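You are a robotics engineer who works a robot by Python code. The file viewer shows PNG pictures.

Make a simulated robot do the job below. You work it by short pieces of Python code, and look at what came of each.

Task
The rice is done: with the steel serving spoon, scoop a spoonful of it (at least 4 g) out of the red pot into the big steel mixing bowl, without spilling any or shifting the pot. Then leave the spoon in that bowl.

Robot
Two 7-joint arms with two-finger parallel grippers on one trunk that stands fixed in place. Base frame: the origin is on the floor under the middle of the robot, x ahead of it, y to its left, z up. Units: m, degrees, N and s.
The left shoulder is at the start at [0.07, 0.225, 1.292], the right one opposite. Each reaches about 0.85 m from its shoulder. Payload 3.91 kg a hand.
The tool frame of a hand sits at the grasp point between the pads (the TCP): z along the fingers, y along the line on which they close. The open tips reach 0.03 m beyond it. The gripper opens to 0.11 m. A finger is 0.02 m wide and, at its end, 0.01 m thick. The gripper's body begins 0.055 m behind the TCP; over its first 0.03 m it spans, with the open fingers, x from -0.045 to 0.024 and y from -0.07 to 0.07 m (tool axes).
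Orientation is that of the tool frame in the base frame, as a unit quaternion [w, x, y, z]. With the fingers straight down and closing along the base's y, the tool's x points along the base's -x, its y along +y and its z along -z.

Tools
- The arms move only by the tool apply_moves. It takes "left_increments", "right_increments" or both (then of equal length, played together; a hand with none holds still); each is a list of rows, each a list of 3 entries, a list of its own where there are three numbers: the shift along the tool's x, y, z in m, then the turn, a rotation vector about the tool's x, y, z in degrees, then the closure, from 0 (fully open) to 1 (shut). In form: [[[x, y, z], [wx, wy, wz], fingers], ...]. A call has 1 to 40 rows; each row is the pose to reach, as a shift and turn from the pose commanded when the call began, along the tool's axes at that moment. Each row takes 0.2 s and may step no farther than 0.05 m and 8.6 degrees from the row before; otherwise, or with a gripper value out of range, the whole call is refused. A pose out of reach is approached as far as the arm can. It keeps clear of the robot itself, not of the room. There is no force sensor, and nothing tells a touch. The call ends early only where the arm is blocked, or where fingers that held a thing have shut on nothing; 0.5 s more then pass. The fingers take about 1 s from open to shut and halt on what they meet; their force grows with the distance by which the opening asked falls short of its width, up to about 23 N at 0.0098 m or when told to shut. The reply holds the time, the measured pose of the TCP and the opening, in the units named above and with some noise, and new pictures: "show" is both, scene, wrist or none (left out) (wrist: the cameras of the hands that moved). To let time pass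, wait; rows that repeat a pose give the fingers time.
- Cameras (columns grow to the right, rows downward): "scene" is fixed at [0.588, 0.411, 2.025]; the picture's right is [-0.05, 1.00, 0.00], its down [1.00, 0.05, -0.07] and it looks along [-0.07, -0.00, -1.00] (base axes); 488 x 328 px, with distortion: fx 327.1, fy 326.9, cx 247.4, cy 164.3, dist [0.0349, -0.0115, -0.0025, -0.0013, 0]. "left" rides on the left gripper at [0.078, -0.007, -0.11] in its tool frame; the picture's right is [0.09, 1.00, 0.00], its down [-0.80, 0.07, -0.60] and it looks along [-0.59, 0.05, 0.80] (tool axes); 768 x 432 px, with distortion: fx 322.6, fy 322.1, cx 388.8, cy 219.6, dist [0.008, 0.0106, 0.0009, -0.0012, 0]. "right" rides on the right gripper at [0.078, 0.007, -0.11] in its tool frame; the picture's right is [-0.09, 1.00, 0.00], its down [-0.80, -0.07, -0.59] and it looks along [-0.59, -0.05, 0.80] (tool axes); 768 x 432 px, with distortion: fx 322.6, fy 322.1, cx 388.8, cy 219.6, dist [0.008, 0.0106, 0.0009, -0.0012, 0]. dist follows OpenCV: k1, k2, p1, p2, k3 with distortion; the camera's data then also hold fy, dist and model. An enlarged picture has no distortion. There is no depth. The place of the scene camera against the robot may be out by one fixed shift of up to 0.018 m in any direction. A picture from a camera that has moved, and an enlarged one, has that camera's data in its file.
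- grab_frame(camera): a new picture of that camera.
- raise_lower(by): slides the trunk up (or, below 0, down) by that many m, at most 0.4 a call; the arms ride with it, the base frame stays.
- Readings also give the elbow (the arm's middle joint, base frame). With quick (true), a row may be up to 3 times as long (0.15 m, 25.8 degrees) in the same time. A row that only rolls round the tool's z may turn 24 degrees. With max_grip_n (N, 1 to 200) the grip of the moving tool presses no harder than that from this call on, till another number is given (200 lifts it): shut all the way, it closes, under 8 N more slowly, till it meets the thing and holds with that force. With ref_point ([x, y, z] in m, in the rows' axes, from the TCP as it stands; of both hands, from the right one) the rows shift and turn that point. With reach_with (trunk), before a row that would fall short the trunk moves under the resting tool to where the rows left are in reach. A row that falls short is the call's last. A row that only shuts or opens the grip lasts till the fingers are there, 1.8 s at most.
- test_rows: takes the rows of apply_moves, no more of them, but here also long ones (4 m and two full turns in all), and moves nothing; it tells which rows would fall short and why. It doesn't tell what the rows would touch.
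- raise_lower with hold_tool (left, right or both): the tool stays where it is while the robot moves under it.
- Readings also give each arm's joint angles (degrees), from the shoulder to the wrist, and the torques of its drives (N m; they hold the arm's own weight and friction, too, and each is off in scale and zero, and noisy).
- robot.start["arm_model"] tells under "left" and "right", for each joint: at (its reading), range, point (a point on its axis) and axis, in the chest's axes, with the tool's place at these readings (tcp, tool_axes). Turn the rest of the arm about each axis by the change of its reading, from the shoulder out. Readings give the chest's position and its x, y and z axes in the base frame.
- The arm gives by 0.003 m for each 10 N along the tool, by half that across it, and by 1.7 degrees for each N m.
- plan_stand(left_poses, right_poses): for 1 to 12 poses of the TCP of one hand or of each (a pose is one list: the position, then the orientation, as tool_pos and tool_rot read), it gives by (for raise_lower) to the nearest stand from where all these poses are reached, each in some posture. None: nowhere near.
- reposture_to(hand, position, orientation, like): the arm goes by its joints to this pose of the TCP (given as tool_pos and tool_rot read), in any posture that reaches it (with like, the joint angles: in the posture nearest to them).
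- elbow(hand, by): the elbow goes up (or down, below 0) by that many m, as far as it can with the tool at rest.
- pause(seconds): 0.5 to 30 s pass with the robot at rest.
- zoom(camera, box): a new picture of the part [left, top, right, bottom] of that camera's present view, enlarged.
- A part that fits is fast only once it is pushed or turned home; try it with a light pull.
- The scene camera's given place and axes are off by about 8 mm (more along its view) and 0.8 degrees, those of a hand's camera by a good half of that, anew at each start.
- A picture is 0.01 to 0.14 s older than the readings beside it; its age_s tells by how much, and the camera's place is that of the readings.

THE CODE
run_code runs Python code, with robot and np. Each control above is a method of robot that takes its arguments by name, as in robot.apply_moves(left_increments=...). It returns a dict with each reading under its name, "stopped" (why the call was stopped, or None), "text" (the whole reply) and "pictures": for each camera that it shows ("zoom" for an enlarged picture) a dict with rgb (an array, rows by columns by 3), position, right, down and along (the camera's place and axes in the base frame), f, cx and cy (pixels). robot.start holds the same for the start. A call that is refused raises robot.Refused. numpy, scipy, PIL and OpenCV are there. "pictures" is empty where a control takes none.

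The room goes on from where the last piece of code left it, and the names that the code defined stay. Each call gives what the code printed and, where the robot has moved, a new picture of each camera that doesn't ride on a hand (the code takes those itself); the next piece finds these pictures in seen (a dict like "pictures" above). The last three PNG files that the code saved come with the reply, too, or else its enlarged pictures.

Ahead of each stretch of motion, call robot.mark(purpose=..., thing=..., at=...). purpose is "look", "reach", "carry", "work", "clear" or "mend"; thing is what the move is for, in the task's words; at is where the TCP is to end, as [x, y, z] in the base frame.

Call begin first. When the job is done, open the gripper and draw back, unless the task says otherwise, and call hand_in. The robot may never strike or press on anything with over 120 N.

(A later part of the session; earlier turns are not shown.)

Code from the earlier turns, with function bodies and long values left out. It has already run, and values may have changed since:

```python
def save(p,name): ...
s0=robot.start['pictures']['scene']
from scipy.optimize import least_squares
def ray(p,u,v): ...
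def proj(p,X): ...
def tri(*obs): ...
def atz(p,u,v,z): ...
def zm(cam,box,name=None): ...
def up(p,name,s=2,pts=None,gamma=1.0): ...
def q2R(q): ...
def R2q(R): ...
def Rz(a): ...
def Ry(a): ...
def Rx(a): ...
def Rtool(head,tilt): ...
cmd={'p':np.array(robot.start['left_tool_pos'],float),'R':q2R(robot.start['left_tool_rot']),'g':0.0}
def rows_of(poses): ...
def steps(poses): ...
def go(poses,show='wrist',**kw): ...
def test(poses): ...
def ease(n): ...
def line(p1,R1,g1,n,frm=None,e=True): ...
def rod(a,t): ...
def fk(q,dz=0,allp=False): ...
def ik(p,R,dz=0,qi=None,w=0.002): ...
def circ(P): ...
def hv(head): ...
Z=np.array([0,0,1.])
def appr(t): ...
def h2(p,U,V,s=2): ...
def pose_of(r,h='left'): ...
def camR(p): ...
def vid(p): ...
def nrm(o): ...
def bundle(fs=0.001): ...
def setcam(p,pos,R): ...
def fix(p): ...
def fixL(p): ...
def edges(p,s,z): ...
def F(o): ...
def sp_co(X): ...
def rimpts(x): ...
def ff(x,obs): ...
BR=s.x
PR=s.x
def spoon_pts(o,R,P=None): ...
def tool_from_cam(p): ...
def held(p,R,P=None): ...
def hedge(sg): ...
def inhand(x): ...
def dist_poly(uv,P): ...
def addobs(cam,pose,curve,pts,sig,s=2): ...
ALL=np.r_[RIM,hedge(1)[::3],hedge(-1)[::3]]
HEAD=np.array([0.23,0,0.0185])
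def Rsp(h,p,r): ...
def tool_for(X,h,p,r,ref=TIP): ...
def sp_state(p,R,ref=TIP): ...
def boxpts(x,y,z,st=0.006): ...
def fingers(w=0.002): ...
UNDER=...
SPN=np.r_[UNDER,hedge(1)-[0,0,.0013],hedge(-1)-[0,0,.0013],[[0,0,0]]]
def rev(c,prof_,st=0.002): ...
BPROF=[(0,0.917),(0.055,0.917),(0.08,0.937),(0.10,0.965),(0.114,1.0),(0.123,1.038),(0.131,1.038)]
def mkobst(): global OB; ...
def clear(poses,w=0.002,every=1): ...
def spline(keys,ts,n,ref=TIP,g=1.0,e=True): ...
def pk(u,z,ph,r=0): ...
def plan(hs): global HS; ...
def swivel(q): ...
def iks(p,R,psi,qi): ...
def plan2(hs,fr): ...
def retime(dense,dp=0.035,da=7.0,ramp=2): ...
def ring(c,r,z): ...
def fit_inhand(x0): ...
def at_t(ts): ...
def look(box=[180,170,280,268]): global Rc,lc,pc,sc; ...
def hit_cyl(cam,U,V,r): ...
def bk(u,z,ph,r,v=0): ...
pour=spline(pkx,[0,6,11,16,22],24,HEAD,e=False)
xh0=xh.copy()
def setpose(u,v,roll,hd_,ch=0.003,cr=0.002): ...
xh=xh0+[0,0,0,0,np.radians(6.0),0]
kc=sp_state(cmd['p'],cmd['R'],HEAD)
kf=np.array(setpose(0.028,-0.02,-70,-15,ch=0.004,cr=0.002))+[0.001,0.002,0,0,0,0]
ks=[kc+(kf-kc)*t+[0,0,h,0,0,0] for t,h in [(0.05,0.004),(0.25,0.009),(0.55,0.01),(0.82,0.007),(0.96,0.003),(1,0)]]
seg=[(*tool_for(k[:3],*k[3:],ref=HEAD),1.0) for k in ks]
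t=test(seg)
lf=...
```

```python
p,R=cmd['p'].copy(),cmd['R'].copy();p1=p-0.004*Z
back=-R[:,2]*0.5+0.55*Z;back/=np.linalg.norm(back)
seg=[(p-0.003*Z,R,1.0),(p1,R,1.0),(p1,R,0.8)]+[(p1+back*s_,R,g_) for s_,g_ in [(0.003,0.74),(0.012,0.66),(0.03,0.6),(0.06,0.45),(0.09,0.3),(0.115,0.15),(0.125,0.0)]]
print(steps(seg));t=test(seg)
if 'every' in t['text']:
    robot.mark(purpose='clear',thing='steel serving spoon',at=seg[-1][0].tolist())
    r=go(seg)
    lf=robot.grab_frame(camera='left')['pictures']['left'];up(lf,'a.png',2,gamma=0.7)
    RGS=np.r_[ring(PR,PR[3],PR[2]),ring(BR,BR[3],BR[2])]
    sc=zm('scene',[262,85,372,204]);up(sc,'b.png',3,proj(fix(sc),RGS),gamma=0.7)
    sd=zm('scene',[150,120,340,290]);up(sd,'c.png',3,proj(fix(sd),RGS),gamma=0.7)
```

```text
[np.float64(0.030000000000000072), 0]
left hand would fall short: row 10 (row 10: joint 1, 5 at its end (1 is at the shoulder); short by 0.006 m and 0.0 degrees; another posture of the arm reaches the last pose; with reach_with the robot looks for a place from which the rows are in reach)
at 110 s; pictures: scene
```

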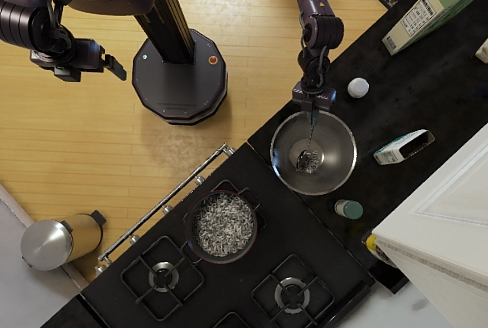

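```python
seg=[(p-0.003*Z,R,1.0),(p1,R,1.0),(p1,R,0.8)]+[(p1+back*s_,Ry(-max(0,s_-0.03)*130)@R,g_) for s_,g_ in [(0.003,0.74),(0.012,0.66),(0.03,0.6),(0.06,0.45),(0.09,0.3),(0.115,0.15),(0.125,0.0)]]
print(steps(seg));t=test(seg)
if 'every' in t['text']:
    robot.mark(purpose='clear',thing='steel serving spoon',at=seg[-1][0].tolist())
    r=go(seg)
    lf=robot.grab_frame(camera='left')['pictures']['left'];up(lf,'a.png',2,gamma=0.7)
    RGS=np.r_[ring(PR,PR[3],PR[2]),ring(BR,BR[3],BR[2])]
    sc=zm('scene',[262,85,372,204]);up(sc,'b.png',3,proj(fix(sc),RGS),gamma=0.7)
    sd=zm('scene',[150,120,340,290]);up(sd,'c.png',3,proj(fix(sd),RGS),gamma=0.7)
```

```text
[np.float64(0.030000000000000072), np.float64(3.900000000000002)]
every row is in reach
stopped None clock 117.8 pos [0.3473 0.5814 1.1698] err [-0.0028 -0.0026  0.0002] rot err [0.0026 0.1247 0.0551] open 0.1096
 q [-51.0, 50.6, 88.6, 118.1, -79.3, -8.8, 50.1] tau [1.1, 8.61, 7.23, 1.07, 1.55, -0.07, 0.04] elbow [-0.0661, 0.4684, 1.1825] chest [0.0024, 0.0049, 1.2924]
at 118 s; pictures: scene, a.png, b.png, c.png
```

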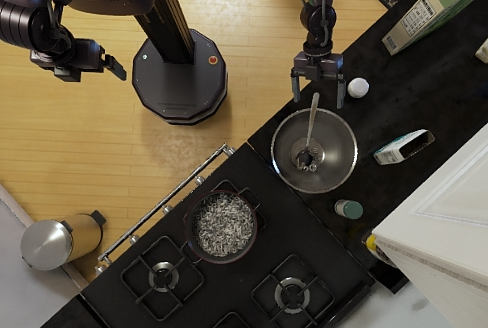

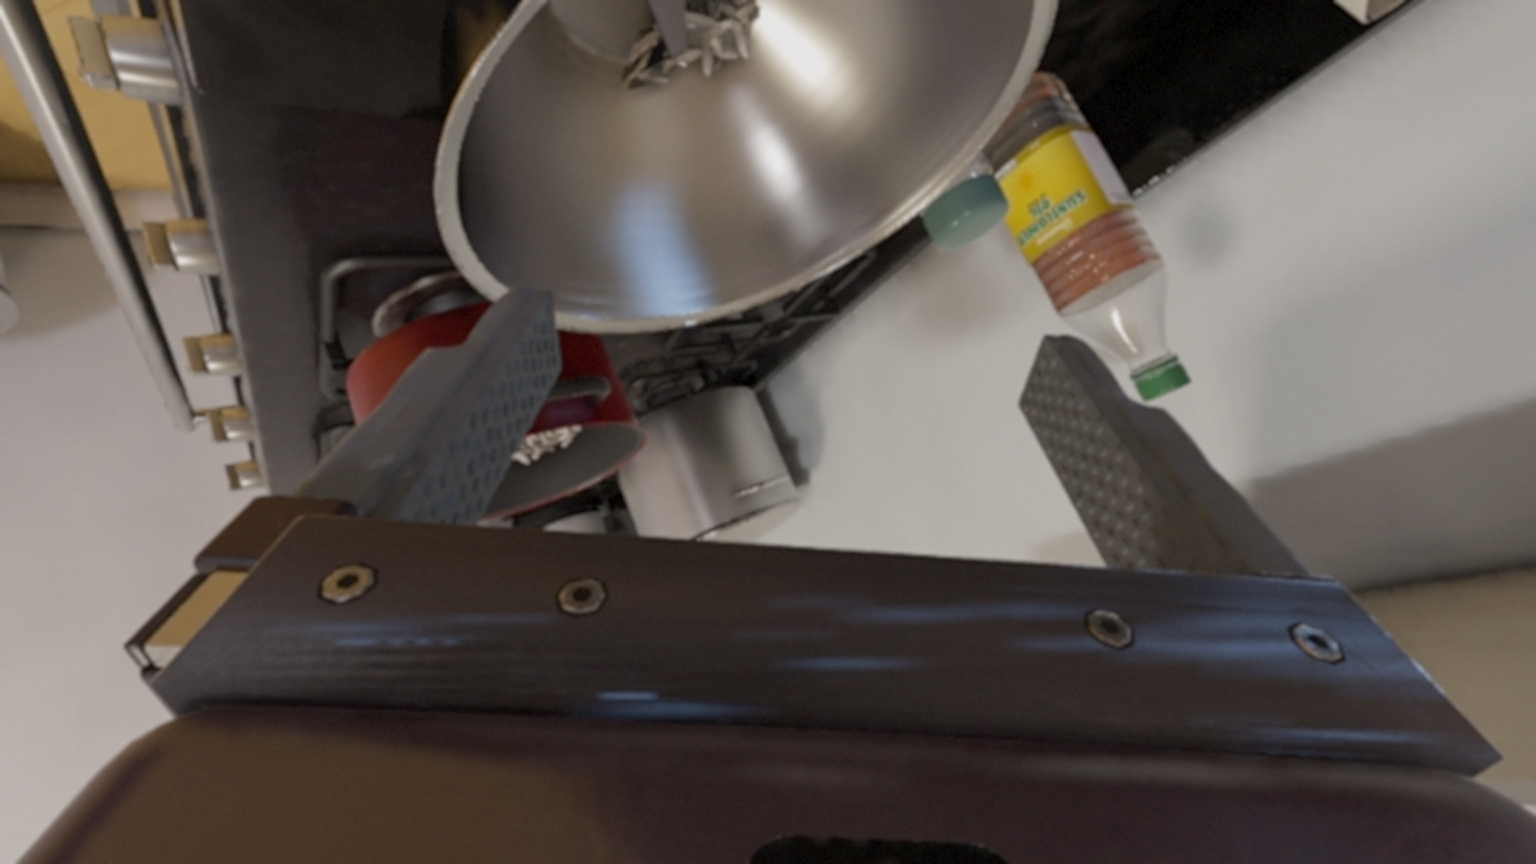

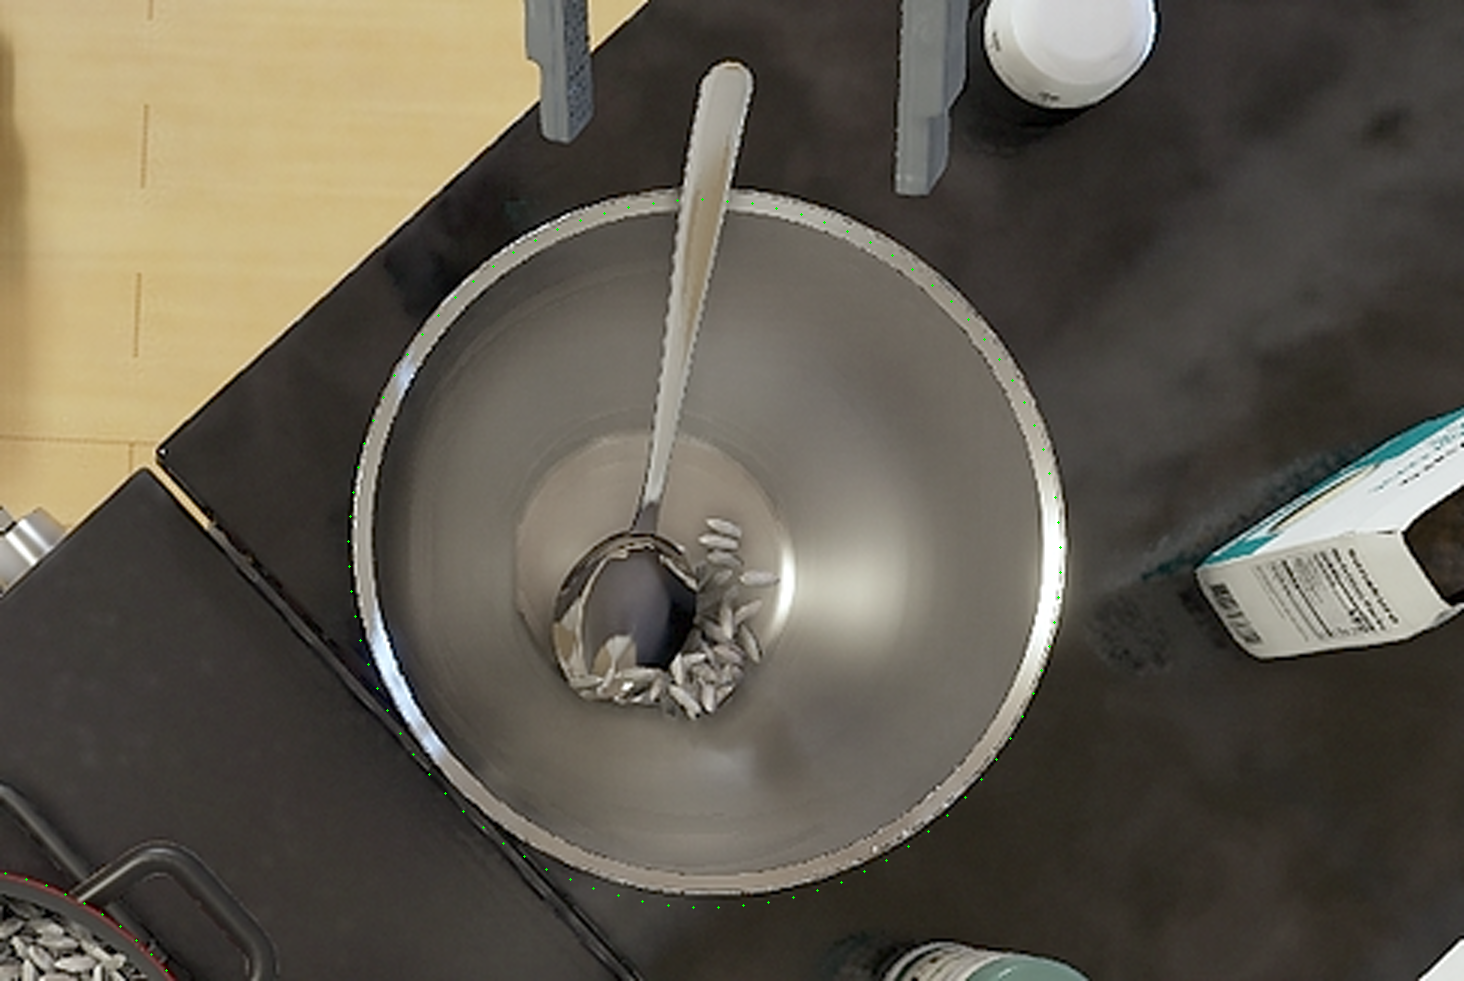

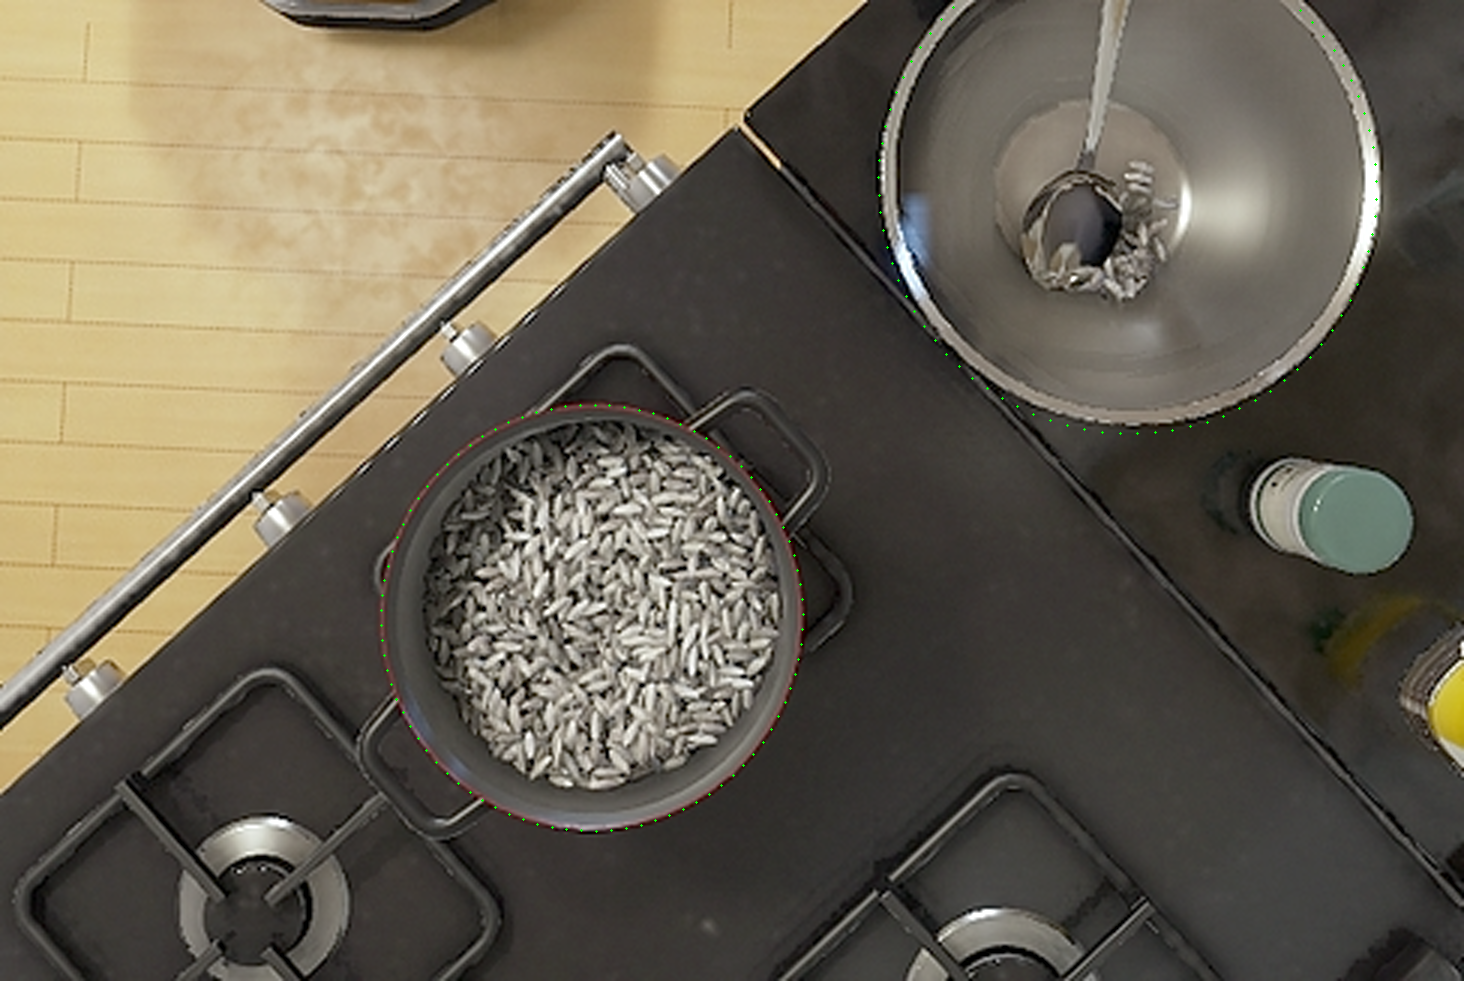

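```python
sn=robot.grab_frame(camera='scene')['pictures']['scene']
A=np.asarray(s0['rgb']).astype(float);B=np.asarray(sn['rgb']).astype(float)
up({'rgb':np.concatenate([A[60:,130:420],B[60:,130:420]],1)},'a.png',3,gamma=0.6)
sz=zm('scene',[282,138,336,178]);up(sz,'b.png',3,gamma=0.6)
sy=zm('scene',[205,250,280,300]);up(sy,'c.png',2,gamma=0.6)
```

```text
at 118 s; pictures: a.png, b.png, c.png
```

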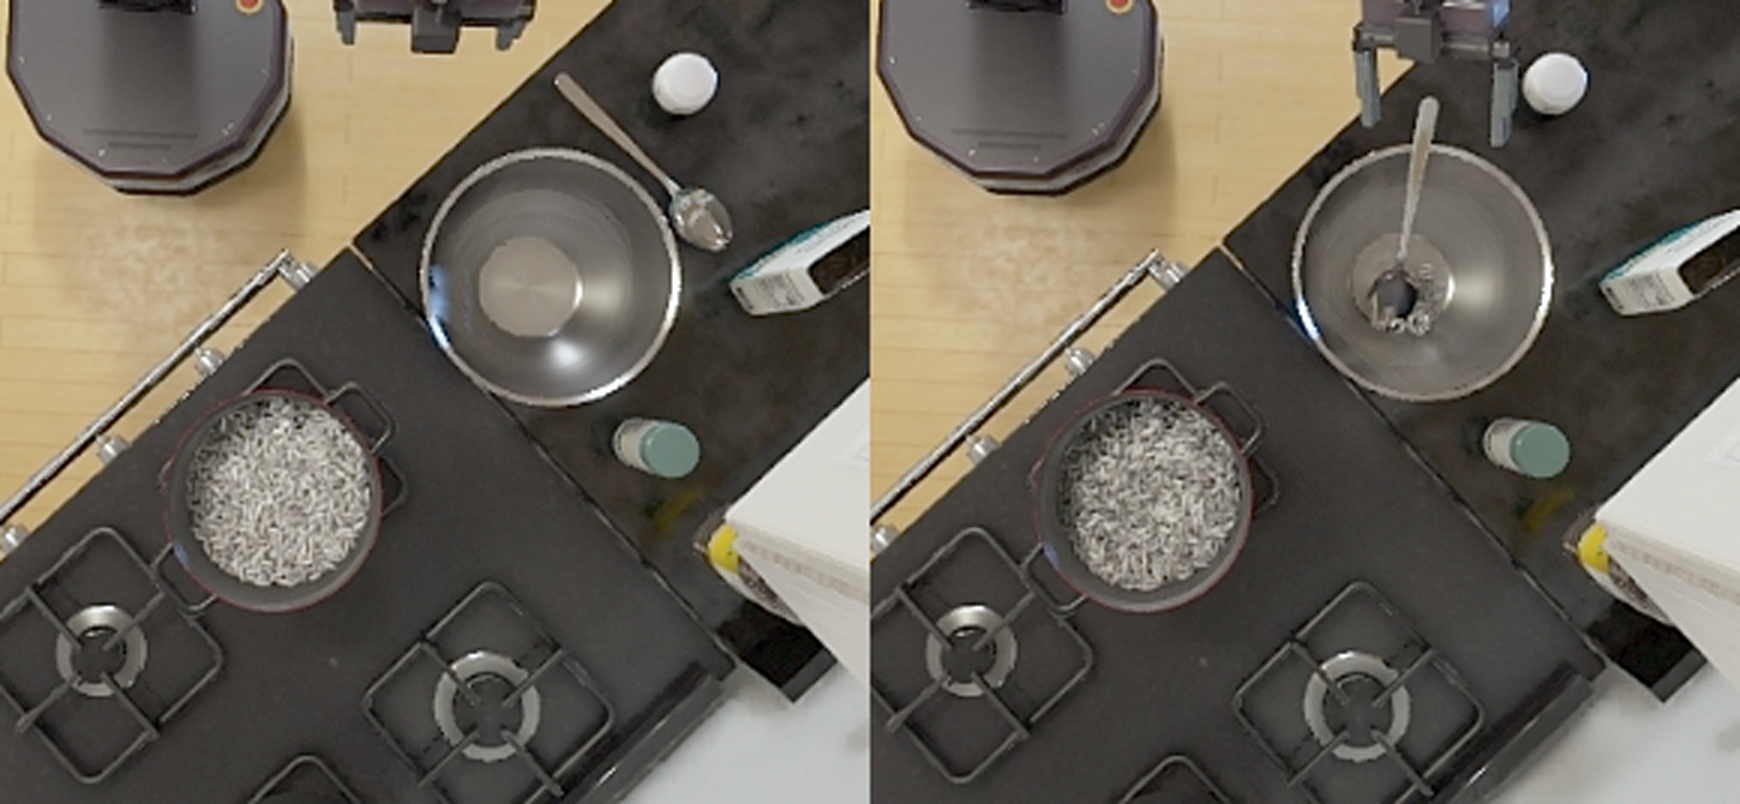

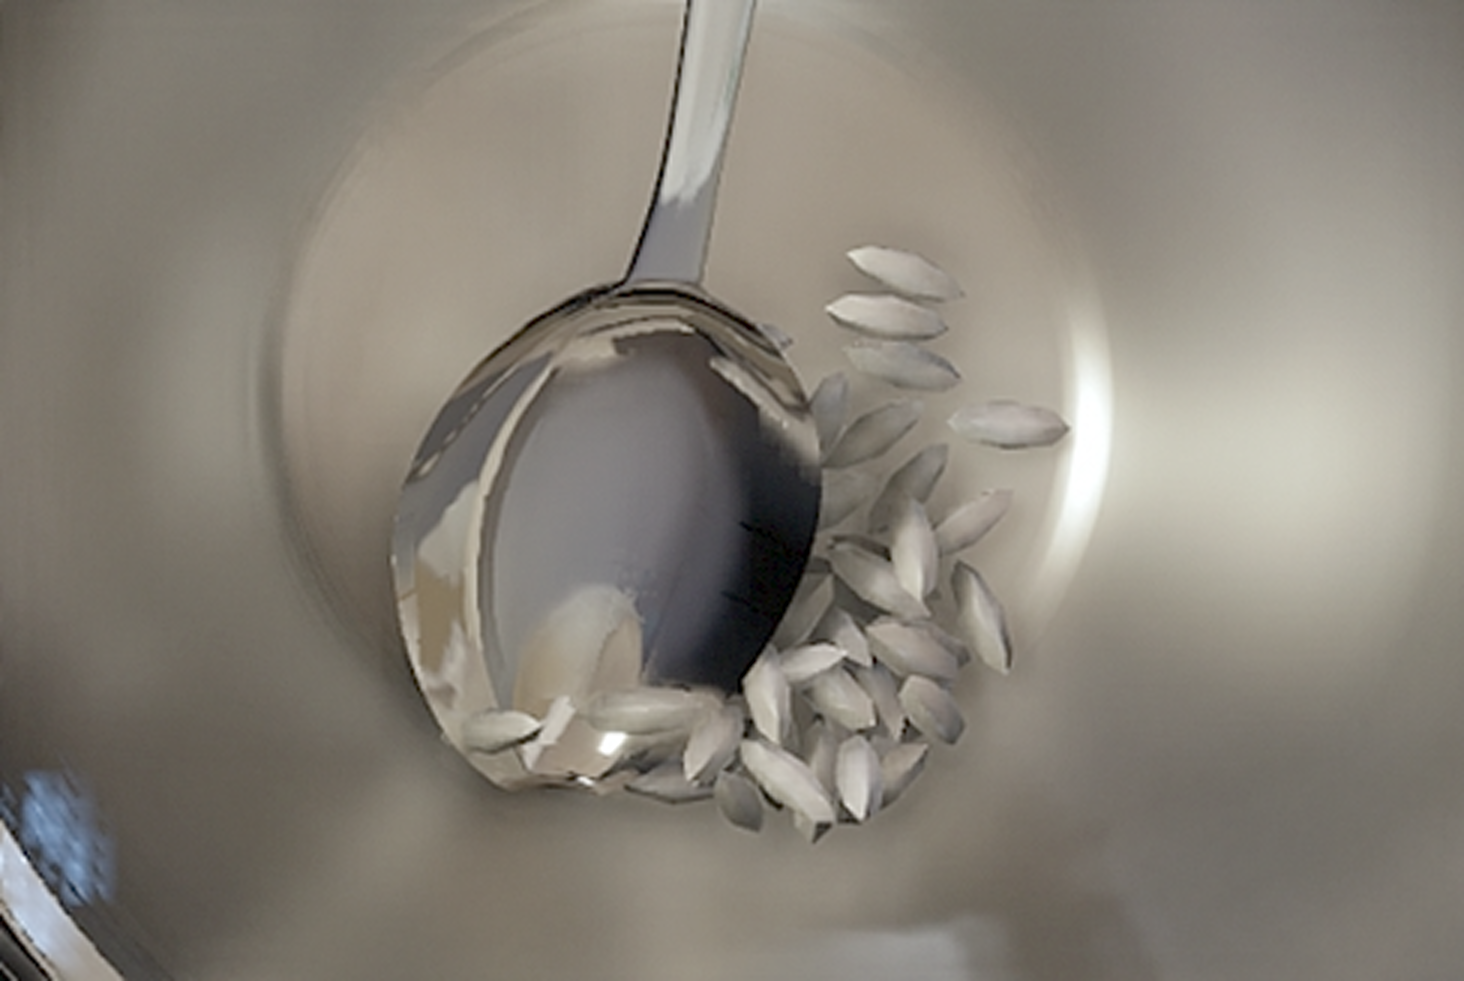

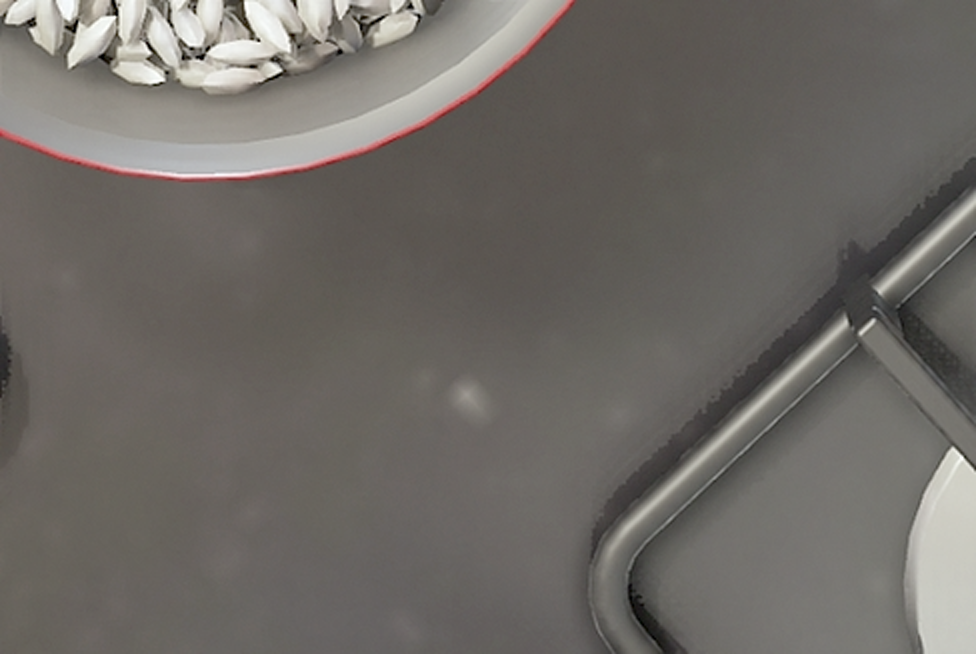

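Request:
hand_in()

```text
Handed in.
```

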